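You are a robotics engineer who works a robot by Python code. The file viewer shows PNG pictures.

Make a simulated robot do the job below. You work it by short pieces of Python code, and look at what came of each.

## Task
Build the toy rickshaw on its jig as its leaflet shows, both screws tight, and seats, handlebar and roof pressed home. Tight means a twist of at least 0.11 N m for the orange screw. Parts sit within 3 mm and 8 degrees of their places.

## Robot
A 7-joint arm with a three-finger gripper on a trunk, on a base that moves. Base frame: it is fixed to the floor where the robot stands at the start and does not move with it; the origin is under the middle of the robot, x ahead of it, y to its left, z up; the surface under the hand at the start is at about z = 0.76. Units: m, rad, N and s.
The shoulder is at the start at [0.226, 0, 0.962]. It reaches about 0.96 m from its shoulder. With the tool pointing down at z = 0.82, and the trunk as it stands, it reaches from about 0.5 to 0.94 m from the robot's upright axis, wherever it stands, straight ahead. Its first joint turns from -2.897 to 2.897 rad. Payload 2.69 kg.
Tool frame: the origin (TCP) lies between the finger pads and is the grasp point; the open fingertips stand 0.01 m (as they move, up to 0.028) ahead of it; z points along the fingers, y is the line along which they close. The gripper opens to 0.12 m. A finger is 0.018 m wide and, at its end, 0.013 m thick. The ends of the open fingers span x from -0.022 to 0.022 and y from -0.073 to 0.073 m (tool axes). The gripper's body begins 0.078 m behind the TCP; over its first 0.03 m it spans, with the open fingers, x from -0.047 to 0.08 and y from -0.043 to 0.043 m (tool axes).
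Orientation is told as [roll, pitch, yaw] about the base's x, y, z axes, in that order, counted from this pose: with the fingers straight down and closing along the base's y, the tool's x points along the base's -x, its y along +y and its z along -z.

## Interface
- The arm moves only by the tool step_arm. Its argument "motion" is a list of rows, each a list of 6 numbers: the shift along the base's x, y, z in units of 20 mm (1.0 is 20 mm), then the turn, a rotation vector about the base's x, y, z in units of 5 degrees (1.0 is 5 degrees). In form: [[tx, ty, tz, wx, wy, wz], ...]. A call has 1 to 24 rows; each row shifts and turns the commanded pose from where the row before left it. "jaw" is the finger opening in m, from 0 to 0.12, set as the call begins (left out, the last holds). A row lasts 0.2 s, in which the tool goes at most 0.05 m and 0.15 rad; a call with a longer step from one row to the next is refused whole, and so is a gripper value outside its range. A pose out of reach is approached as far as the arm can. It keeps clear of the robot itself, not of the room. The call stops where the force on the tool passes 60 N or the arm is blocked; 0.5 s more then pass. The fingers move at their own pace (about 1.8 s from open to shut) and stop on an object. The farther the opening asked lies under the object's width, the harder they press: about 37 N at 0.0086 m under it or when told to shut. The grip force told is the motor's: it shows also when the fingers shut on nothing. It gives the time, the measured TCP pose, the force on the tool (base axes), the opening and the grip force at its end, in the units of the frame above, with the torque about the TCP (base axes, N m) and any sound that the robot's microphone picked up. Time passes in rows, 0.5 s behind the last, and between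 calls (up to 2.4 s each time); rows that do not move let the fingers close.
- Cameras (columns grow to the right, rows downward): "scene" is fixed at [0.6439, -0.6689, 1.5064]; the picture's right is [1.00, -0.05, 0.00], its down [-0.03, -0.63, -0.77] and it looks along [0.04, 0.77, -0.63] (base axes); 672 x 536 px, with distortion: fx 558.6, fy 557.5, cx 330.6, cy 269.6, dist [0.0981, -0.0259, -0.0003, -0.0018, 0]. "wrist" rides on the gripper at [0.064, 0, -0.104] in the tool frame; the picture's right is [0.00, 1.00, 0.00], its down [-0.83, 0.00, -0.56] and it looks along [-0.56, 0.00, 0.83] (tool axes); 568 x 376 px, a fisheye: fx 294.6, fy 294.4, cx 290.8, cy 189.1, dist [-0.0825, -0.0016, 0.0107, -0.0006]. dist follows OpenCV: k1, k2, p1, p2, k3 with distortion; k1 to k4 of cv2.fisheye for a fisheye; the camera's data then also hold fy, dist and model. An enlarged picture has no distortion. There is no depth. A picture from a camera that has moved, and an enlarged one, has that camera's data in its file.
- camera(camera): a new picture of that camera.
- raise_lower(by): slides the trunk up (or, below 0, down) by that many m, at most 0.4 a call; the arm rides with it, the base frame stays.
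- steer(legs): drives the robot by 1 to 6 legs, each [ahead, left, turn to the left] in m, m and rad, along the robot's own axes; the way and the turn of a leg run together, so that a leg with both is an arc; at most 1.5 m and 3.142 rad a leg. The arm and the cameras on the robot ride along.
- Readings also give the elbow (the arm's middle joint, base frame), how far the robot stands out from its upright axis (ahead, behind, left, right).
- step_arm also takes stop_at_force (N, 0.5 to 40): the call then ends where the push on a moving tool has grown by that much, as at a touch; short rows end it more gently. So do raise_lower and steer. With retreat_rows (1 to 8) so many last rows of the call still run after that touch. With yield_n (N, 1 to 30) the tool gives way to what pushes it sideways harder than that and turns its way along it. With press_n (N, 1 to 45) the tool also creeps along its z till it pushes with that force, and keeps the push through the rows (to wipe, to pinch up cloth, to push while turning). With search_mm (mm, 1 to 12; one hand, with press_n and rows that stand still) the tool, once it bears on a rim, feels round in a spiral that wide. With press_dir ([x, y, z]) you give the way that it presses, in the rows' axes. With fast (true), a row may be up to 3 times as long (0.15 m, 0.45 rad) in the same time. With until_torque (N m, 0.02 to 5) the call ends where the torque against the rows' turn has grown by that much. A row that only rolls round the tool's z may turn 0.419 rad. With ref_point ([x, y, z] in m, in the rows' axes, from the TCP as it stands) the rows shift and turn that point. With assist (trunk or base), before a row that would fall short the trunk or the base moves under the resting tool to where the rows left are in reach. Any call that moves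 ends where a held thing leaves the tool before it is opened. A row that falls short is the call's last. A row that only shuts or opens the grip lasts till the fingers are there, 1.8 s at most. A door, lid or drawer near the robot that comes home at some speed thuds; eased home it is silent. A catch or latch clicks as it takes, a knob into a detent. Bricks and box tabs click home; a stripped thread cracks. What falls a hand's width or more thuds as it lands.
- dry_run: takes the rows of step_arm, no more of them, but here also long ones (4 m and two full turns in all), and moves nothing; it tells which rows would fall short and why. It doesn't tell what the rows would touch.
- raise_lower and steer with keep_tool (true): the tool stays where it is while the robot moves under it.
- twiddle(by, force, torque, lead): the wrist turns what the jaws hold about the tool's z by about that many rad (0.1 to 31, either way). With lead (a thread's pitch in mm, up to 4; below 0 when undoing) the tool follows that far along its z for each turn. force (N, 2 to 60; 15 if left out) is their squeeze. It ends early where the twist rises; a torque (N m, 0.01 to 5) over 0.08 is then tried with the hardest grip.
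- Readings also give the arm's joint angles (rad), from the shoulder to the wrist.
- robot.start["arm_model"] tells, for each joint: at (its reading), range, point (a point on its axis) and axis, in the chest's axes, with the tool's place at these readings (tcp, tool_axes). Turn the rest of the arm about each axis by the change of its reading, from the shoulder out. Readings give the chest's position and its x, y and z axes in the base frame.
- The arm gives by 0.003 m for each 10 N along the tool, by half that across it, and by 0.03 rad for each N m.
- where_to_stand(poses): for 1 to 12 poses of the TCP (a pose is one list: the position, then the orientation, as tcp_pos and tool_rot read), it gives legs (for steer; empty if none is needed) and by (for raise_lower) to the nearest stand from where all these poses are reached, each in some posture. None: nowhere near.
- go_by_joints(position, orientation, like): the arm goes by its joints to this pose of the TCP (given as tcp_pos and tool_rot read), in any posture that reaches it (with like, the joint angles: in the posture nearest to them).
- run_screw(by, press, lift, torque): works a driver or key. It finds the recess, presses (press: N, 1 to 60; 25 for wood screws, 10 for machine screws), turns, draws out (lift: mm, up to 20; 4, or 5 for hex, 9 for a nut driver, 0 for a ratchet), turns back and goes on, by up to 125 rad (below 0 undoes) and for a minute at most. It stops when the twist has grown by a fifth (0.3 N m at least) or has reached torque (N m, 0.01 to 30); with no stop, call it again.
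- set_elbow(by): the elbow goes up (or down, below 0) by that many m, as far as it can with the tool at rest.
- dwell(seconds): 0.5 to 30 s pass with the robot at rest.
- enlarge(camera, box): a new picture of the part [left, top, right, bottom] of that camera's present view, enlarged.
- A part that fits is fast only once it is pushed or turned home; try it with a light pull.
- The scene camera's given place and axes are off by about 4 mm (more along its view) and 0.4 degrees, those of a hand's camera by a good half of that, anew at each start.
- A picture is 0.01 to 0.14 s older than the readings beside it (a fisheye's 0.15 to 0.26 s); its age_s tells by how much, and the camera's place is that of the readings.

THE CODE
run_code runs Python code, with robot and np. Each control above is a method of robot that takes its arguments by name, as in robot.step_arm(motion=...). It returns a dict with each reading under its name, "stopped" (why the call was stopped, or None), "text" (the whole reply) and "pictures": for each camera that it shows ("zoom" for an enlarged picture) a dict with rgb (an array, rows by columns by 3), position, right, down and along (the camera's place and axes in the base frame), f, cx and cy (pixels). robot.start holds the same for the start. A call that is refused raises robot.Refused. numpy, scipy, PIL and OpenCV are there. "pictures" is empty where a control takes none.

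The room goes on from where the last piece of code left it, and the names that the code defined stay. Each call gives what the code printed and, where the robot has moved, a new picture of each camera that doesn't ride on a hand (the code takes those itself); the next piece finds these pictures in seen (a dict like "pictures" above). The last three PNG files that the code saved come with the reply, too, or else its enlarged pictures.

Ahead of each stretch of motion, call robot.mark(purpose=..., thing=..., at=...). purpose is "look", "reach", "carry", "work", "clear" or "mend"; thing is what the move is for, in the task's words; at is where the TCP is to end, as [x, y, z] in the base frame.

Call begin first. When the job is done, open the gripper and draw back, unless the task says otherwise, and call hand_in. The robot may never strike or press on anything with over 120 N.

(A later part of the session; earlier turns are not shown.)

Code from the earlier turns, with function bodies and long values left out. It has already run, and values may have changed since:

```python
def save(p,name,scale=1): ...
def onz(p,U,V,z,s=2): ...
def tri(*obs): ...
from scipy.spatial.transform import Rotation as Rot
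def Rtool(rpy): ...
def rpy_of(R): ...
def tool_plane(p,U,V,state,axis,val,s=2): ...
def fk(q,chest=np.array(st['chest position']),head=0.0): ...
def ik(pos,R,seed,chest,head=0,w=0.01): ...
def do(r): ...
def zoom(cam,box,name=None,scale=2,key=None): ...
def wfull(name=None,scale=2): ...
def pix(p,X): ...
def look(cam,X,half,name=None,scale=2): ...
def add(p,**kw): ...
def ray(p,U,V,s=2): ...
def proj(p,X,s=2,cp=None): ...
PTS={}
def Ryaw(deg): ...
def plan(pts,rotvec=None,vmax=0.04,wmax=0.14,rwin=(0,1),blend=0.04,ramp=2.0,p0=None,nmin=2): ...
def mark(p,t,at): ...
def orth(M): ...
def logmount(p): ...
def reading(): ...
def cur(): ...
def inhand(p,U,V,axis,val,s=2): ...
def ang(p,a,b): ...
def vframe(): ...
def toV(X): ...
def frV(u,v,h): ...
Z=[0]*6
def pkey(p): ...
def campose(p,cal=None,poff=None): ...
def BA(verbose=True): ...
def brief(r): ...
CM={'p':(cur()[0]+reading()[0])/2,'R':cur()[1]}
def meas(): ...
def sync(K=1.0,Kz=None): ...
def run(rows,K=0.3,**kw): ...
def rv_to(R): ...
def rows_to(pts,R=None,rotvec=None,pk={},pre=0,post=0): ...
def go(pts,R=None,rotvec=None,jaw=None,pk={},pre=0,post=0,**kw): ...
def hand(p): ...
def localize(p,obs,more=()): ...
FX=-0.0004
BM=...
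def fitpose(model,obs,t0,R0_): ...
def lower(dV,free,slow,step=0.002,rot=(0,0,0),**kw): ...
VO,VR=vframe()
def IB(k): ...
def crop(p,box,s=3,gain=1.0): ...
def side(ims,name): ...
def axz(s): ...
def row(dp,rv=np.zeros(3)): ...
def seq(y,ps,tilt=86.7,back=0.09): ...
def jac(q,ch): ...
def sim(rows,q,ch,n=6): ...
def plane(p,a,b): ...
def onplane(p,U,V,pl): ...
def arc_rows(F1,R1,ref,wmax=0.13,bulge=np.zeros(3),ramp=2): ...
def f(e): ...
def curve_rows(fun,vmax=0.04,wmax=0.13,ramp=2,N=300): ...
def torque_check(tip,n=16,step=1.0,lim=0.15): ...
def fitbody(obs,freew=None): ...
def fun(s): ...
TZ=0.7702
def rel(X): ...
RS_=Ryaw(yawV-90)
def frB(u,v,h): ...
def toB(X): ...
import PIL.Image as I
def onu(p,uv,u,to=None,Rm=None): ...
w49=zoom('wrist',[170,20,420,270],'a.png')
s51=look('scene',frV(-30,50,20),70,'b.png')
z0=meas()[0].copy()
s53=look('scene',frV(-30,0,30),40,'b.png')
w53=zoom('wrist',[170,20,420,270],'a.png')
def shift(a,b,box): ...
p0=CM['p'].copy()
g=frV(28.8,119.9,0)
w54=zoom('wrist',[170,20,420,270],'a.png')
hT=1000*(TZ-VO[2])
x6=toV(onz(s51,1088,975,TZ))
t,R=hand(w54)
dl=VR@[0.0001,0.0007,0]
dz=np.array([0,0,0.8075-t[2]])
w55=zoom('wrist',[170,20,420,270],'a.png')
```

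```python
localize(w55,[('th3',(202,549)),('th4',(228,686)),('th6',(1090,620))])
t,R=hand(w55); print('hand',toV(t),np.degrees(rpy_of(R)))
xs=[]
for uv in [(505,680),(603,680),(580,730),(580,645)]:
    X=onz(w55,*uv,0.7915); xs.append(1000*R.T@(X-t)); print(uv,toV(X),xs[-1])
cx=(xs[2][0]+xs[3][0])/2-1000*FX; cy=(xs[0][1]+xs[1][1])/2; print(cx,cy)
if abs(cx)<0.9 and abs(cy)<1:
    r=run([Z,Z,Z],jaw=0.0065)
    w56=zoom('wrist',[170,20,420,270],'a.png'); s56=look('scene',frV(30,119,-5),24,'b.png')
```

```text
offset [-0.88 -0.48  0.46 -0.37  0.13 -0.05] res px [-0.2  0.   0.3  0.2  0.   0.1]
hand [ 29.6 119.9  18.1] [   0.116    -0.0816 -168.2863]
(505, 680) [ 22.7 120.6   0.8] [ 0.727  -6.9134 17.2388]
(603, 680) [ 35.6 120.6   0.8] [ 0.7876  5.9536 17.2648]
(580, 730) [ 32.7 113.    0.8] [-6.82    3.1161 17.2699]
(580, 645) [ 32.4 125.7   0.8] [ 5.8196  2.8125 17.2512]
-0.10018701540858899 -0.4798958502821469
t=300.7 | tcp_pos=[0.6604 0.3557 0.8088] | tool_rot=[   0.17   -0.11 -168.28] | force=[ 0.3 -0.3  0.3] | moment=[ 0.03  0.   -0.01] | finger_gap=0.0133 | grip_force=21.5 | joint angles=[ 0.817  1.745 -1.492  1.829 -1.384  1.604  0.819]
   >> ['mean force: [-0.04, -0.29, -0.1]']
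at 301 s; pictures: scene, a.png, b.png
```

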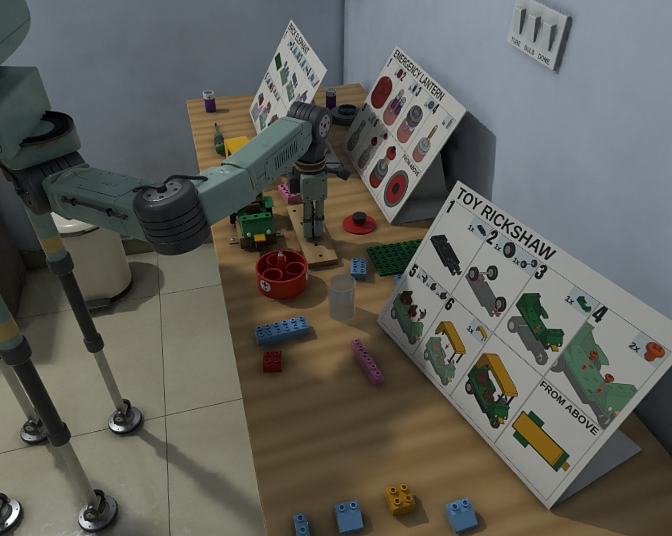

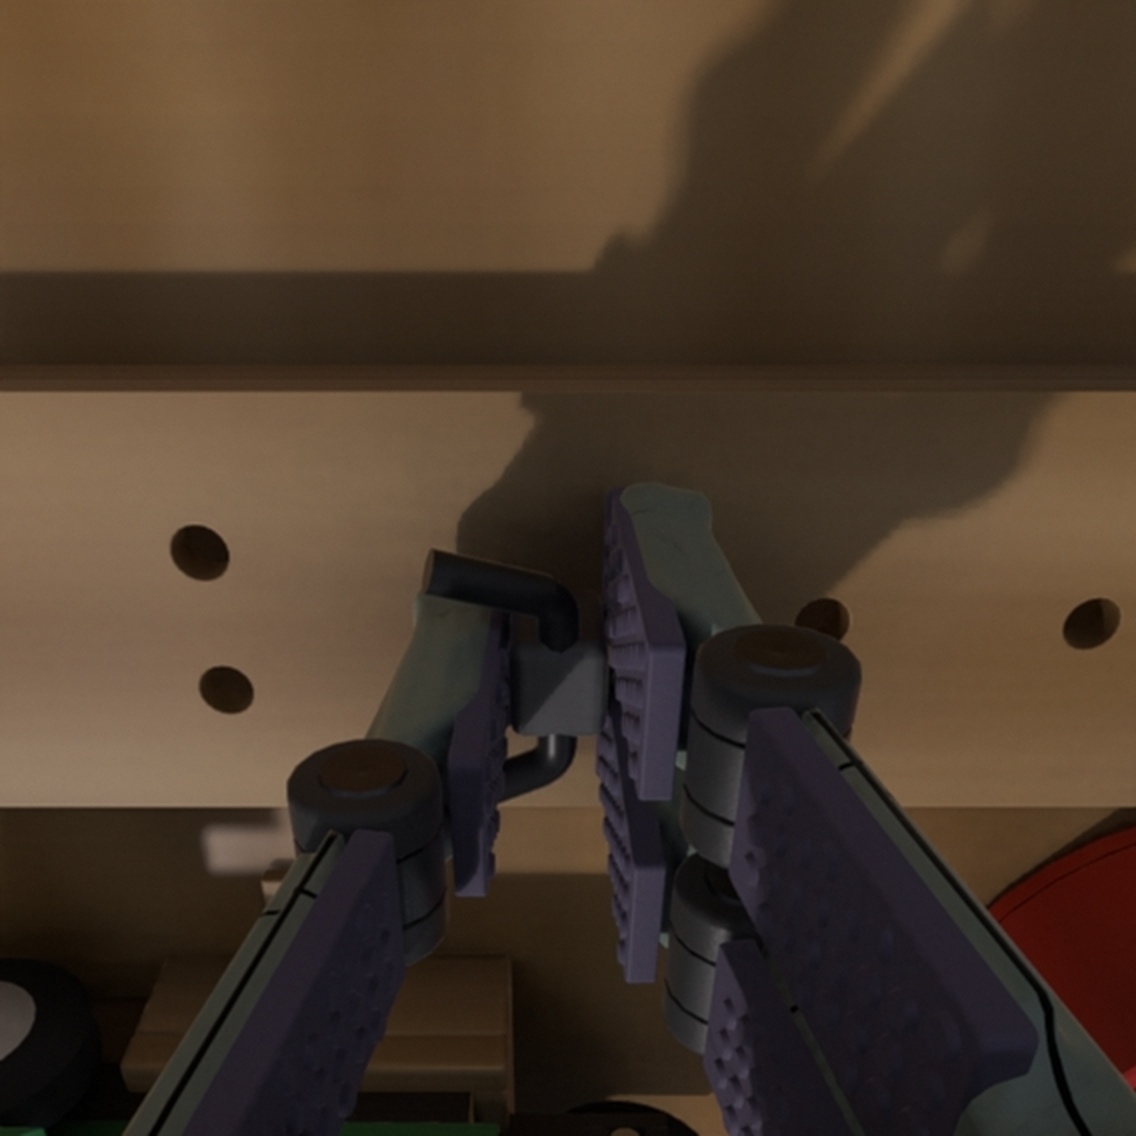

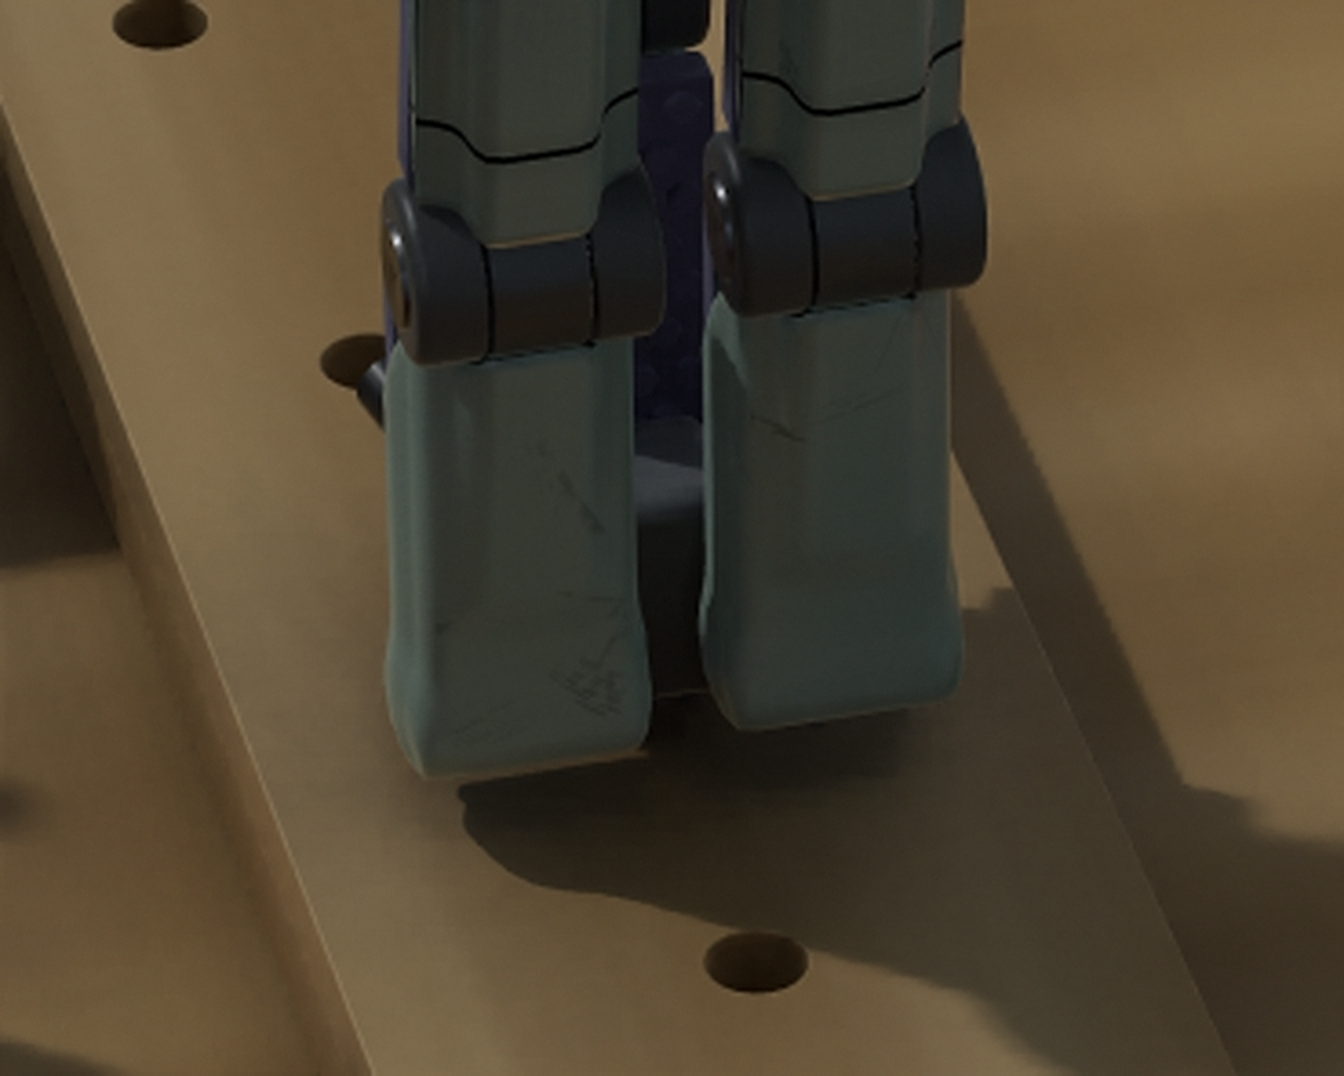

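```python
localize(w56,[('th3',(200,552)),('th4',(226,690)),('th6',(1091,623))])
t56,R56=hand(w56); print('hand',toV(t56))
HB=np.array([-0.0006,0.0,t56[2]-TZ]); print(HB)
CM['p'],CM['R']=t56.copy(),R56.copy()
tb,Rb=fitbody([(s53,dict(bFp=(514,690),bFc=(700,655),bFm=(890,638),bRp=(373,127))),
  (w53,dict(bpR=(411,464),bFc=(1045,743),bFp=(1011,893),bcl1=(1053,486),bcr0=(1052,934),bbr0=(39,930)))],w53)
yawB=np.degrees(np.arctan2(Rb[1,0],Rb[0,0])); RB_=Ryaw(yawB-90)
p0=CM['p'].copy(); fin=frB(*BM['bFc'])-RB_@HB; print(toB(fin))
mark('carry','handlebar',fin)
r=go([p0+[0,0,0.035],p0+[0,0,0.102]+VR@[0,-0.025,0],fin+[0,0,0.032],fin+[0,0,0.018]],RB_,post=2)
w57=zoom('wrist',[170,20,420,270],'a.png'); s57=look('scene',frV(27,0,55),26,'b.png')
```

```text
offset [-0.75 -0.5  -0.15 -0.21  0.13  0.1 ] res px [-0.3  0.3  0.5 -0.3 -0.1  0.2]
hand [ 29.7 120.1  17.4]
[-0.0006  0.      0.0378]
body u,v,yaw [-0.2212  0.0304] -0.6534580221782993 off [ 0.5  0.1 -0.5  0.1 -0.4 -0.1] res [ 0.4 -0.1  0.1 -0.  -1.1 -1.5  0.5  2.   1.4 -1.1  0.2 -1.2  0.5 -0.7 -0.5  0.5 -1.   1.1 -0.4  1.2]
[27.1     0.6    87.4392]
t=302.8 | tcp_pos=[0.5423 0.3332 0.8951] | tool_rot=[   0.17   -0.11 -168.28] | force=[0.9 0.4 1. ] | moment=[ 0.03 -0.03  0.01] | finger_gap=0.0133 | grip_force=22.2 | joint angles=[ 1.052  1.841 -1.22   2.15  -1.15   1.705  0.969]
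   >> ['mean force: [-0.17, 0.41, -0.7]']
   at [0.5414 0.333  0.8951] err cam [-2.3 -0.3 -1. ] read [-0.4  0.  -1. ] rpy [   0.21   -0.11 -168.3 ]
at 303 s; pictures: scene, a.png, b.png
```

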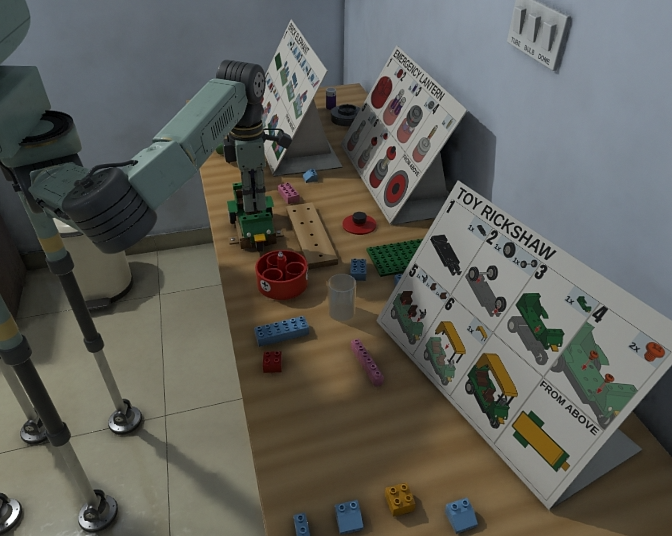

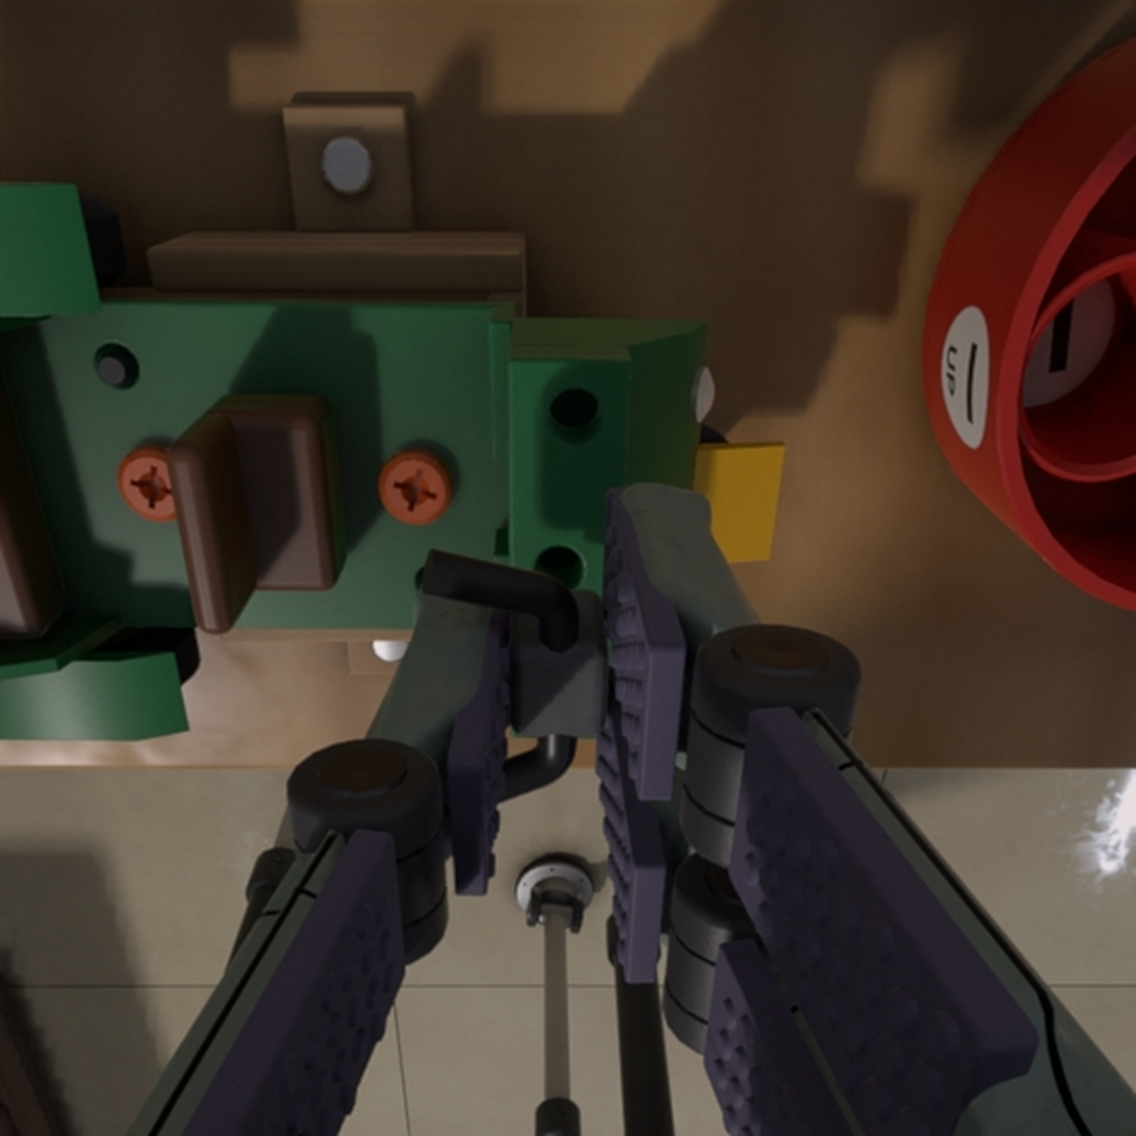

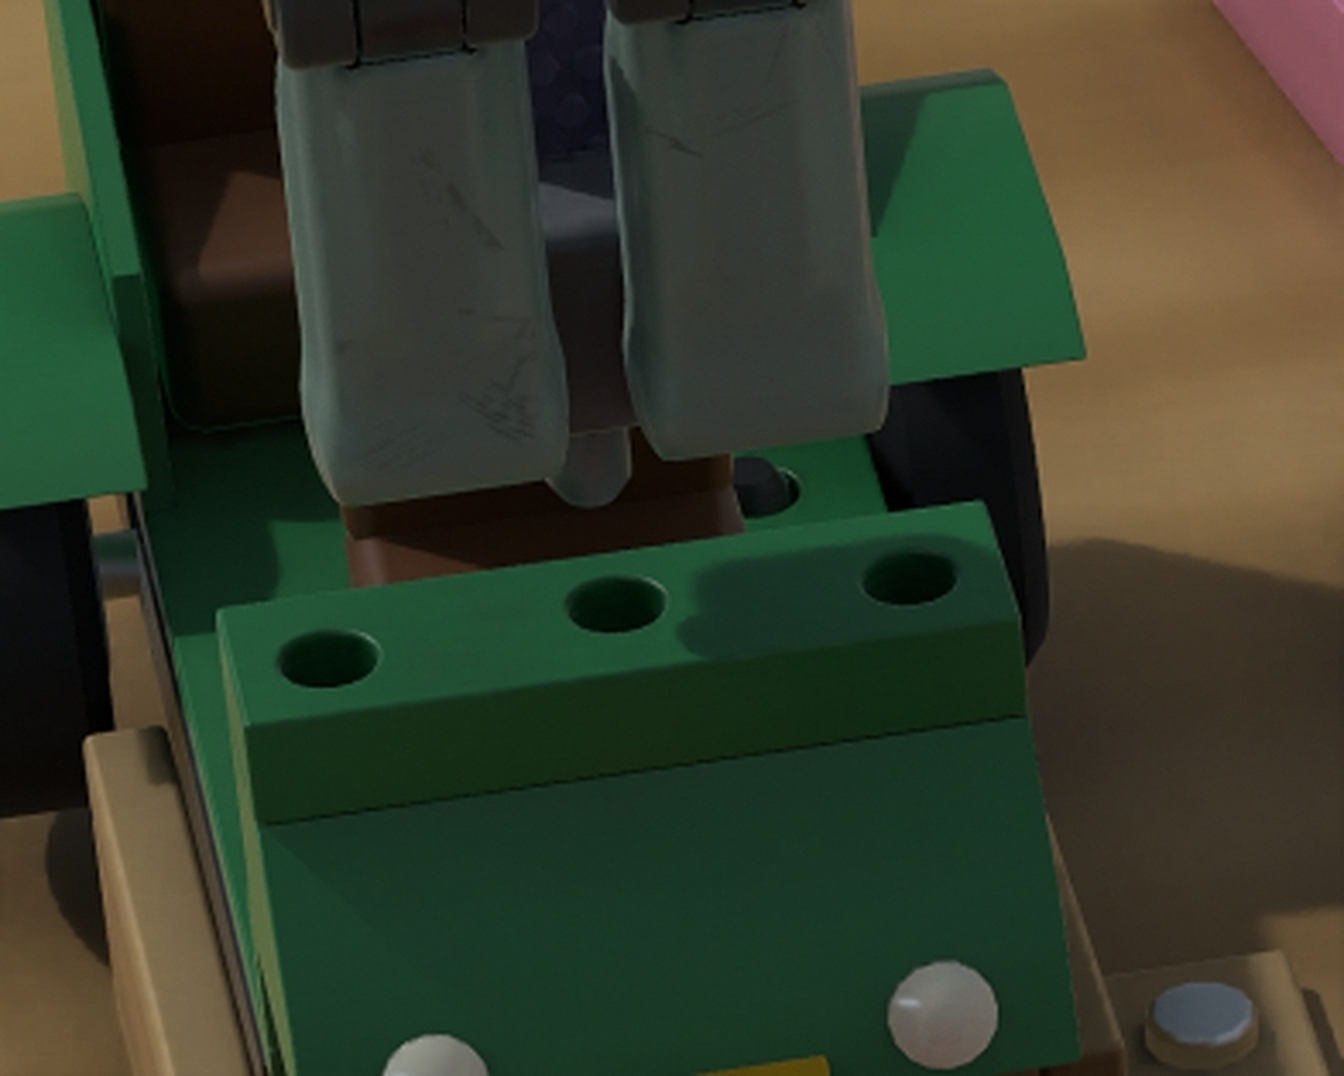

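```python
tb,Rb=fitbody([(s57,dict(bFp=(329,658),bFc=(616,603),bFm=(910,578))),(s53,dict(bRp=(373,127))),
  (w57,dict(bpR=(116,366),bFm=(574,412),bFc=(560,568),bcl1=(510,360),bcl0=(630,360),bcr1=(514,738)))],w57)
t,R=hand(w57); yawB=np.degrees(np.arctan2(Rb[1,0],Rb[0,0]))
print('hand in body',toB(t),np.degrees(Rot.from_matrix(Rb.T@R@Ryaw(yawB-90).T@Rb).as_rotvec()))
print('base',toB(t+R@HB))
print('peg scene',onu(s57,(587,480),27.1),'hole',onu(s57,(616,603),27.1))
print('hole wrist',toB(onz(w57,560,568,frB(0,0,49.6)[2])))
```

```text
body u,v,yaw [-0.0954  0.1491] -0.591147228229522 off [ 0.2  0.7 -0.5  0.4 -0.4  0.8] res [ 0.8  0.3  0.6  1.1 -1.8 -2.6  0.7  2.5  0.3 -0.4  1.7  2.6  0.   0.4 -0.5 -1.6 -0.7 -0.5 -0.9 -0.7]
hand in body [ 26.1642  -1.4584 103.9234] [-0.0834 -0.2593  0.235 ]
base [26.3381 -2.1131 66.0855]
peg scene [27.1    -1.3673 61.9881] hole [27.1    -0.0387 49.7176]
hole wrist [27.0942  0.0723 49.6   ]
at 303 s; pictures: none, as the robot has not moved
```

```python
CM['p'],CM['R']=t.copy(),R.copy()
r=lower((0.75,1.55),0.006,0.0125,0.00125,rot=(0,0,-0.23),stop_at_force=5)
w58=zoom('wrist',[170,20,420,270],'a.png'); s58=look('scene',frV(0,0,40),40,'b.png'); print(toB(meas()[0]))
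```

```text
t=305.6 | tcp_pos=[0.545  0.3321 0.8789] | tool_rot=[   0.23   -0.11 -168.79] | force=[-1.   0.4 -0.2] | moment=[ 0.03 -0.04  0.  ] | finger_gap=0.0133 | grip_force=21.9 | joint angles=[ 1.054  1.824 -1.258  2.164 -1.187  1.681  0.977]
[28.2992  1.7454 87.7192]
at 306 s; pictures: scene, a.png, b.png
```

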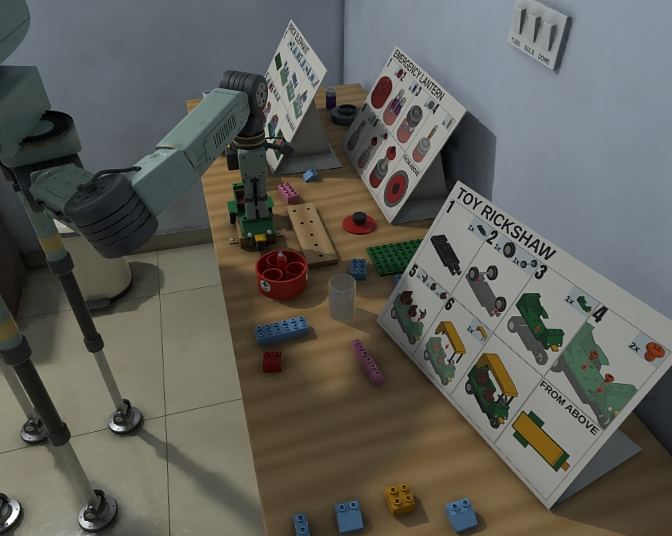

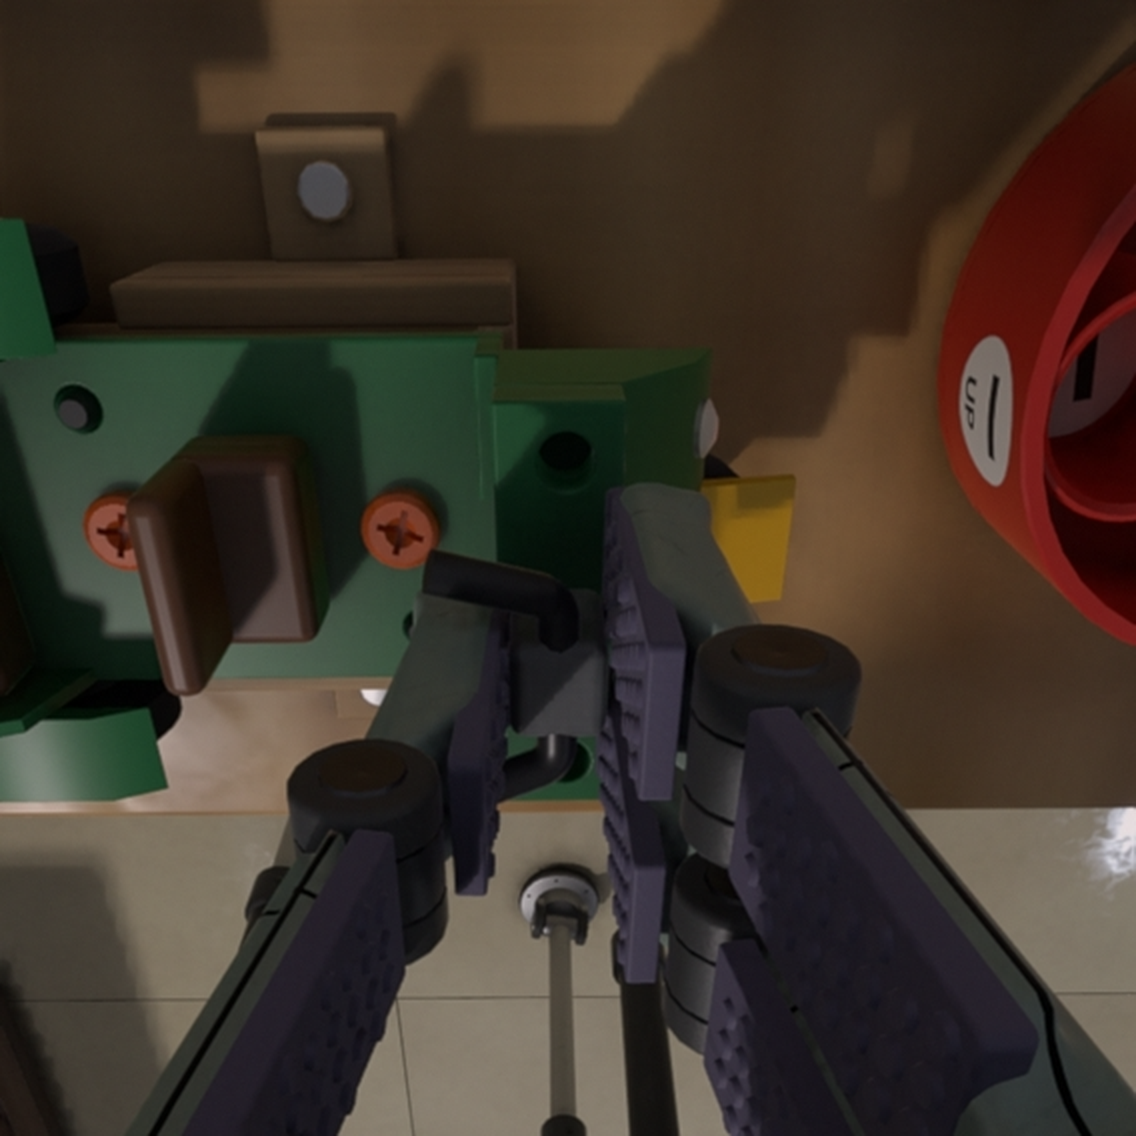

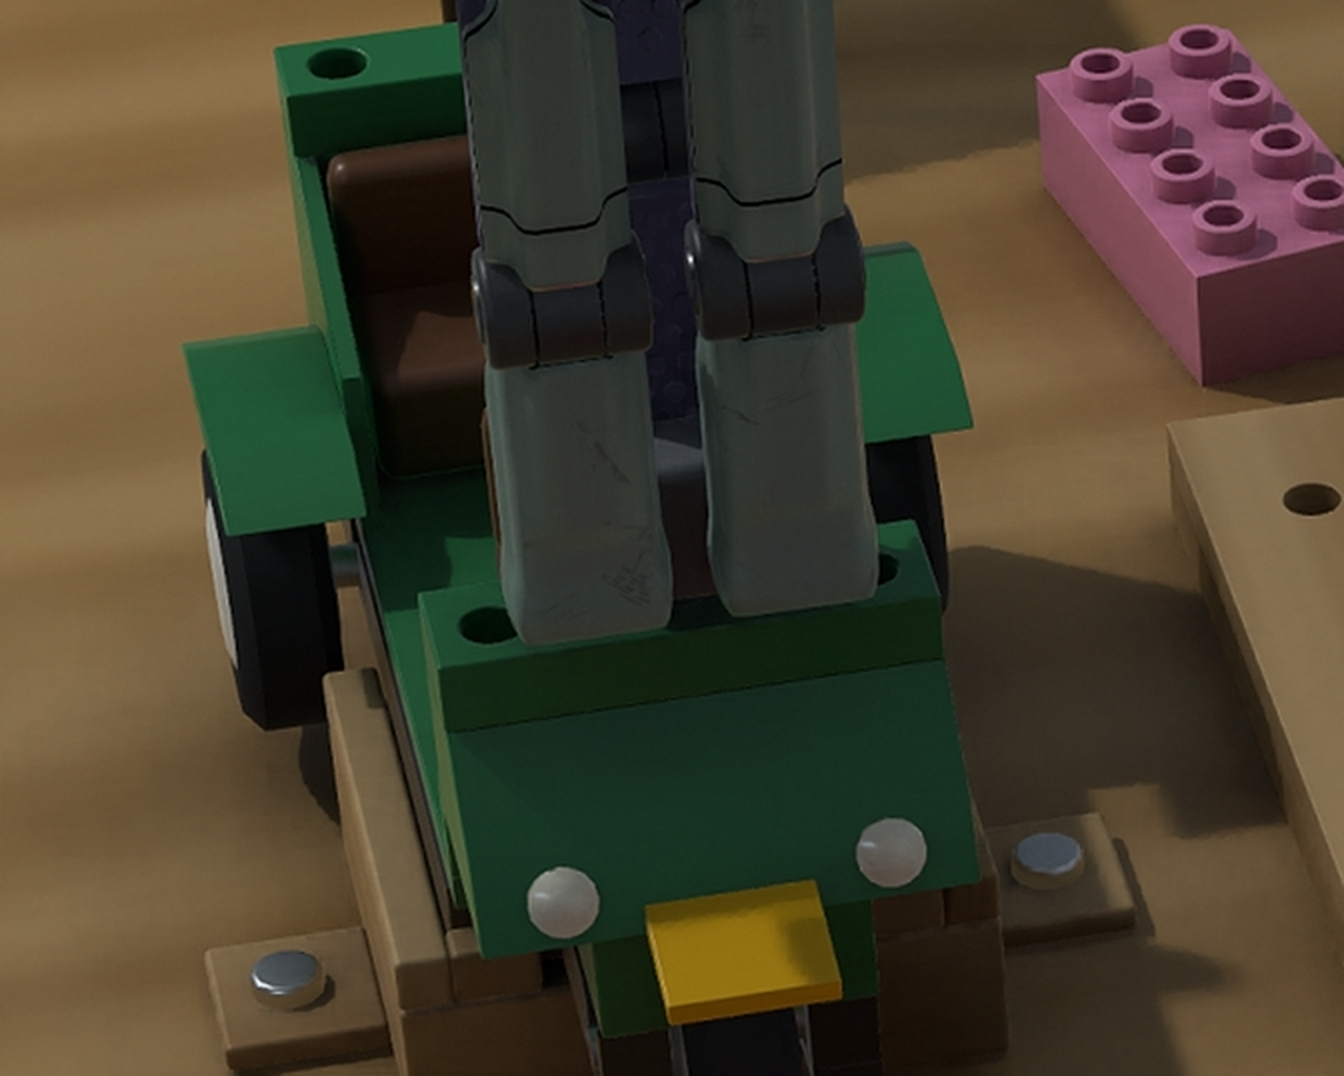

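```python
mark('work','handlebar',meas()[0]-[0,0,0.001])
r=run([row([0,0,-0.001])]*7,stop_at_force=9); print(toB(meas()[0]))
w59=zoom('wrist',[170,20,420,270],'a.png'); s59=look('scene',frV(0,0,40),40,'b.png')
BX=[('rear',(270,30,400,110)),('lampL',(510,850,620,950)),('lampR',(840,800,950,900)),('finger',(480,220,640,370)),('brick',(1040,30,1300,260))]
for nm,b in BX: print(nm,shift(s58,s59,b))
print('in hand',shift(w58,w59,(420,540,600,740)))
```

```text
t=307.6 | tcp_pos=[0.544  0.3329 0.8764] | tool_rot=[   0.29    0.   -168.79] | force=[0.2 0.8 0.6] | moment=[-0.04 -0.04  0.02] | finger_gap=0.0133 | grip_force=21.6 | joint angles=[ 1.054  1.824 -1.262  2.171 -1.19   1.677  0.979]
   >> ['heard: snap', "stopped in row 7: the force on the tool changed by as much as was asked; the commanded pose now lies on the row's line, as far along as the tool got"]
[27.4045  0.7869 85.1828]
rear [-0.61  1.43  0.99]
lampL [0.35 1.58 0.99]
lampR [0.53 1.44 0.99]
finger [-4.38 13.13  0.95]
brick [-0.  0.  1.]
in hand [0.09 0.08 0.99]
at 308 s; pictures: scene, a.png, b.png
```

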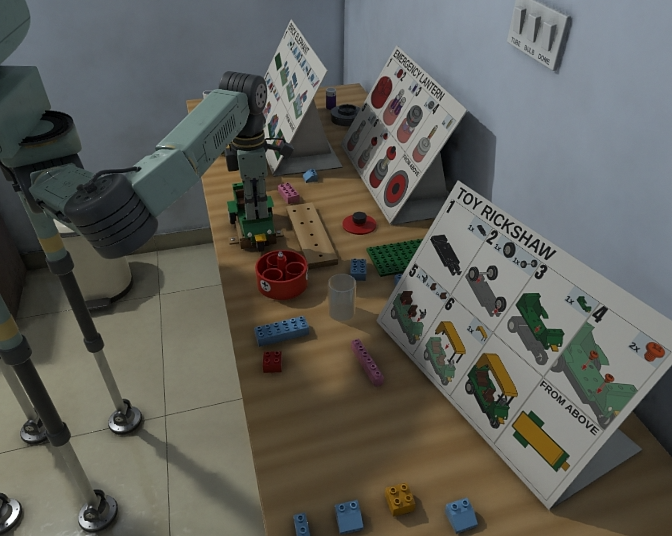

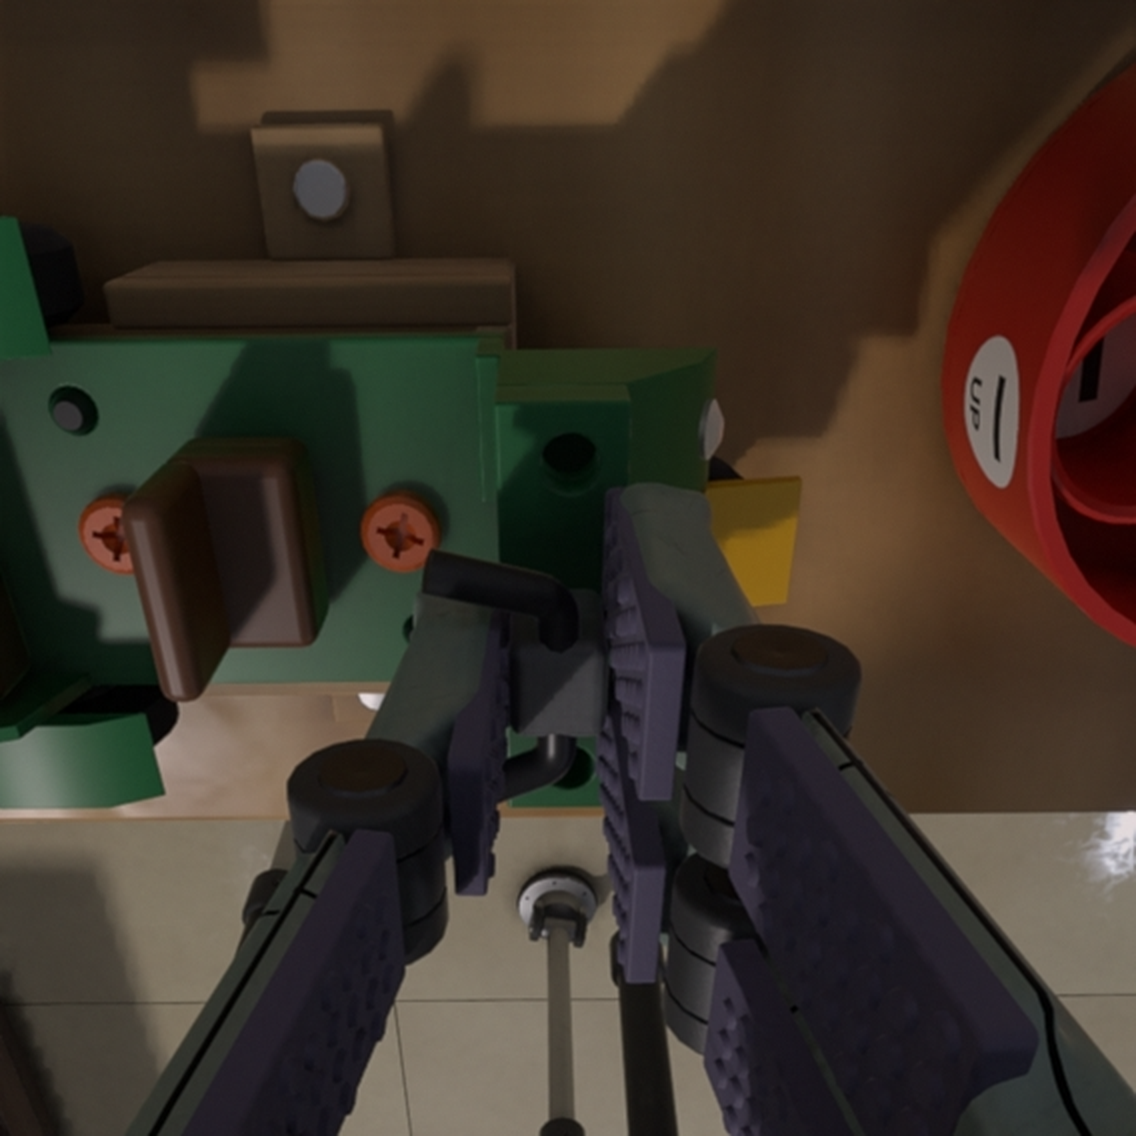

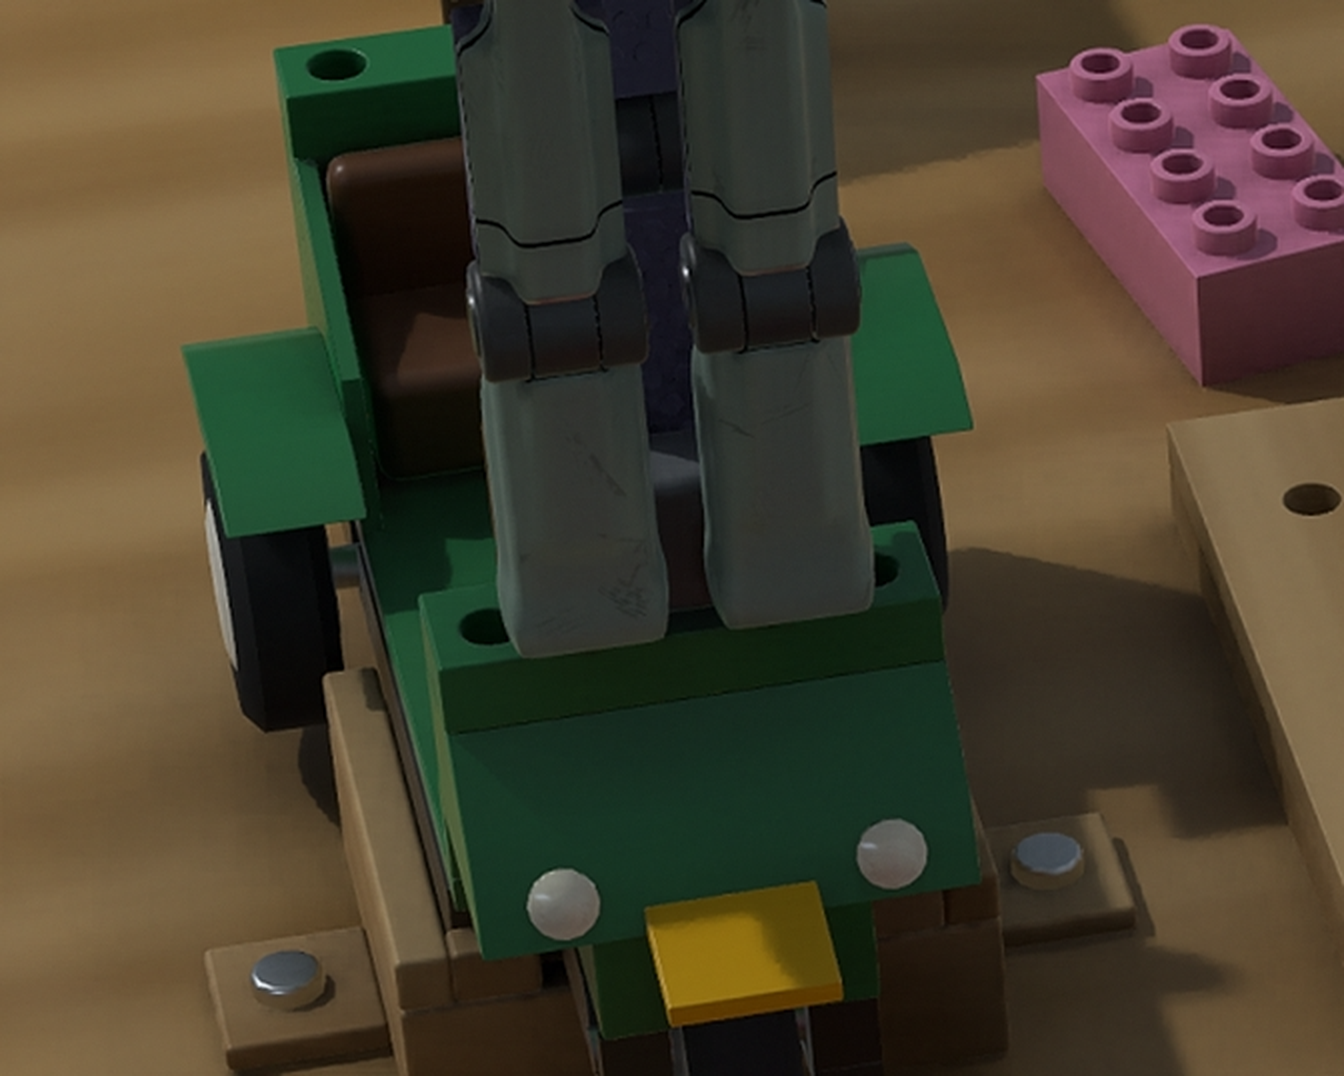

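```python
z0=meas()[0].copy()
r=run([row([0,0,0.002]),Z,Z,Z],K=0); print(toB(meas()[0]))
w60=zoom('wrist',[170,20,420,270]); s60=look('scene',frV(0,0,40),40)
for nm,b in BX: print(nm,shift(s59,s60,b))
print('in hand',shift(w59,w60,(420,540,600,740)),'cowl',shift(w59,w60,(490,340,720,490)))
wfull('a.png'); s60r=look('scene',np.array([0.49,0.66,0.79]),60,'b.png')
```

```text
t=308.4 | tcp_pos=[0.544  0.3328 0.8765] | tool_rot=[   0.11    0.11 -168.79] | force=[-0.8  1.5 -3.7] | moment=[-0.15 -0.03  0.  ] | finger_gap=0.0133 | grip_force=21.6 | joint angles=[ 1.058  1.82  -1.26   2.171 -1.19   1.676  0.977]
   >> ['mean force: [-0.45, -0.03, -2.89]']
[27.4966  1.1319 85.1086]
rear [ 1.09 -0.25  0.99]
lampL [-0.04 -0.58  0.99]
lampR [-0.22 -0.63  0.99]
finger [0.02 1.27 0.97]
brick [-0.01  0.    1.  ]
in hand [ 0.04 -0.    1.  ] cowl [1.14 0.03 0.99]
at 308 s; pictures: scene, a.png, b.png
```

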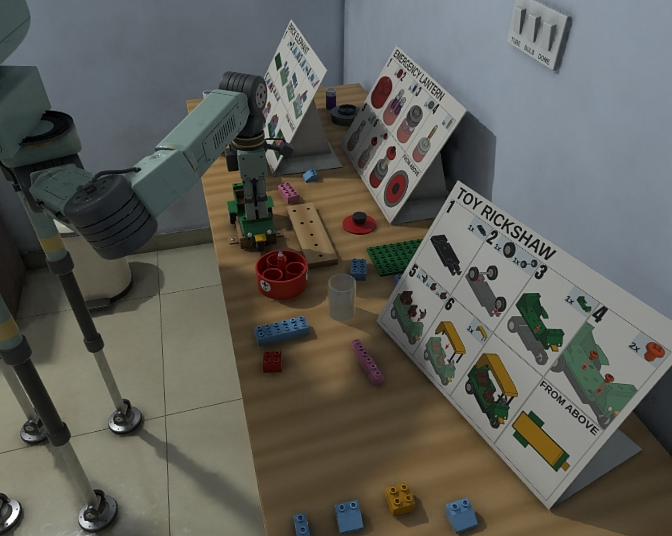

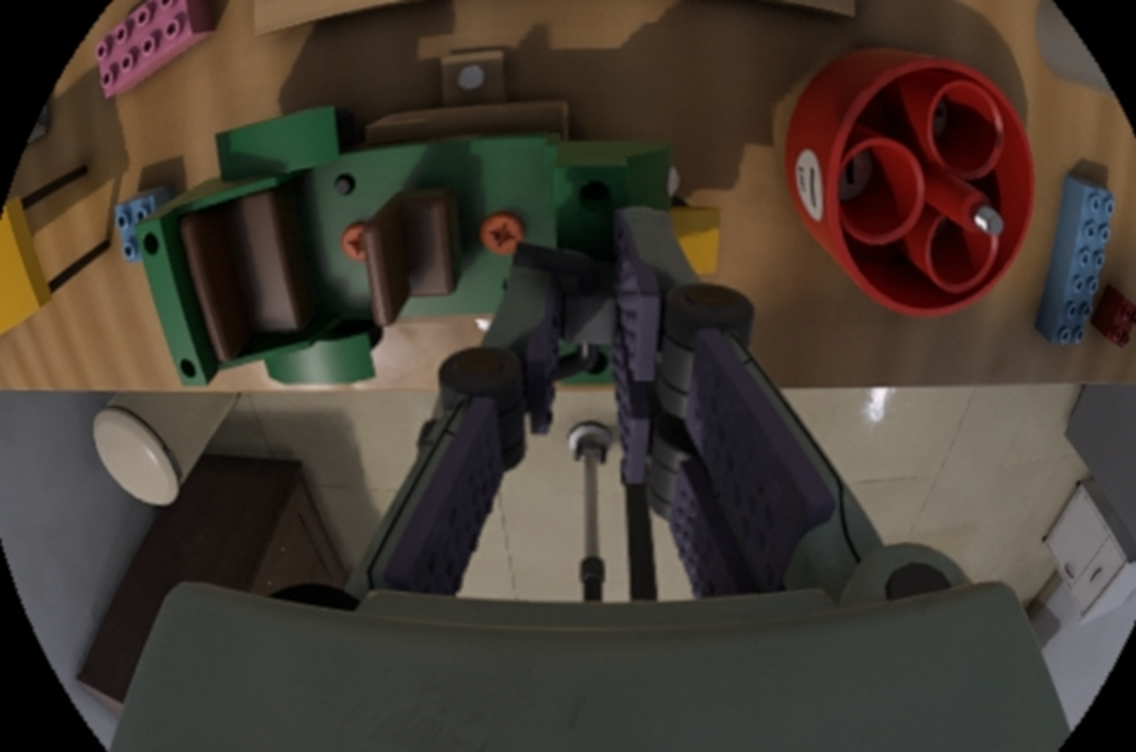

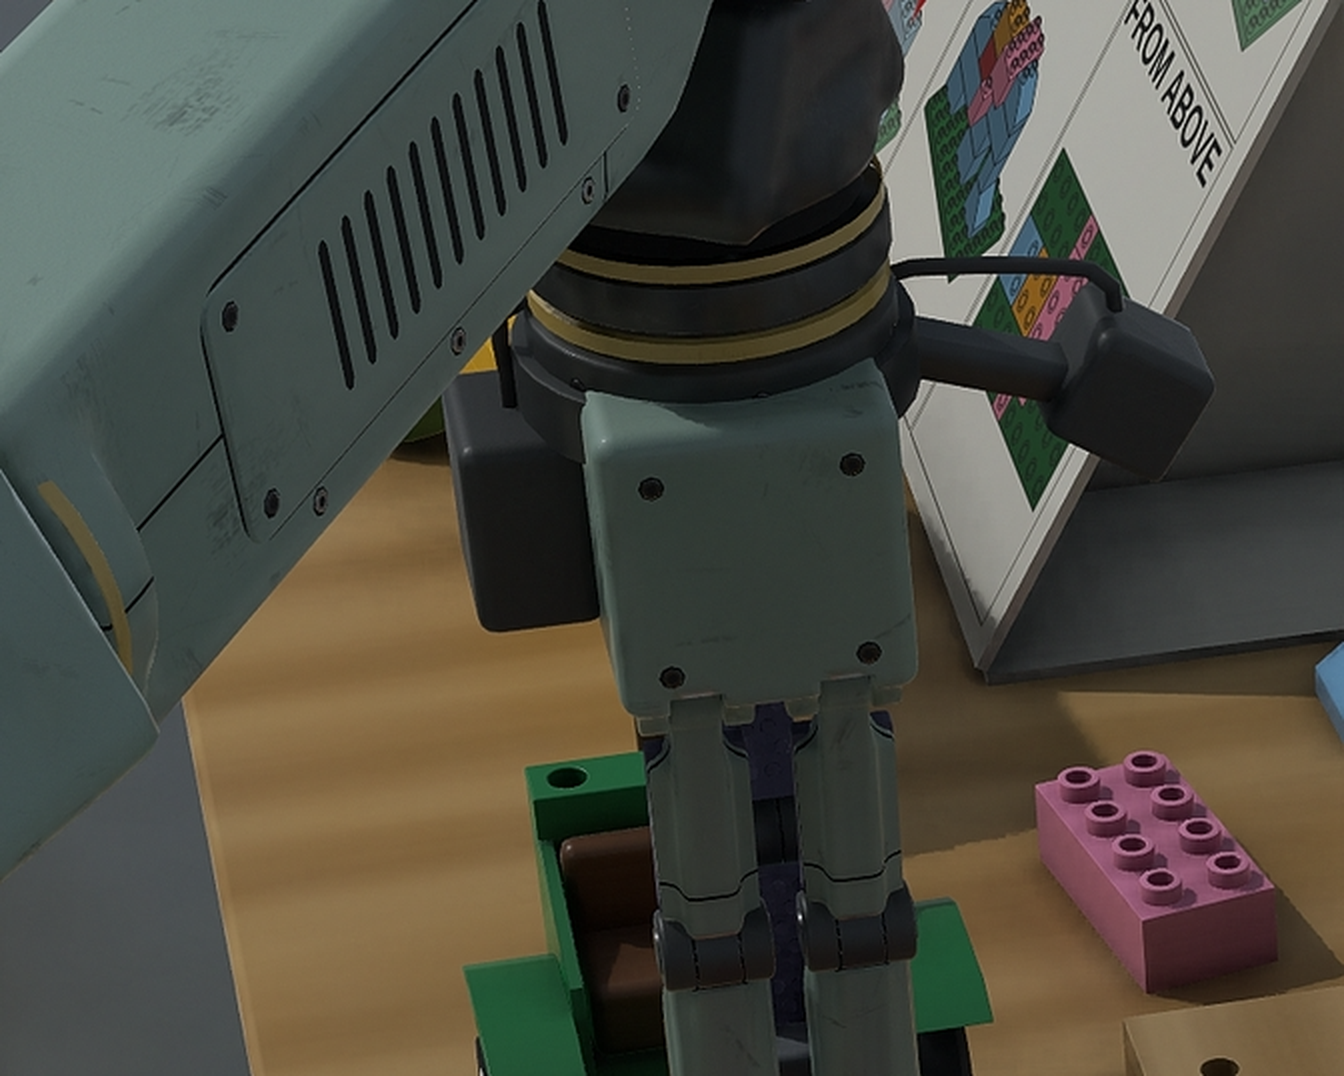

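```python
def bright(p,name,g=0.55,k=330):
    im=np.clip((p['rgb']/255.)**g*k,0,255).astype(np.uint8); I.fromarray(im).resize((im.shape[1]*2,im.shape[0]*2),I.LANCZOS).save(name)
sL=look('scene',frB(-75,-42,-3),15); bright(sL,'a.png')
sR=look('scene',frB(-75,42,-3),15); bright(sR,'b.png')
sF=look('scene',frB(45,0,-3),15); bright(sF,'c.png')
```

```text
at 308 s; pictures: a.png, b.png, c.png
```

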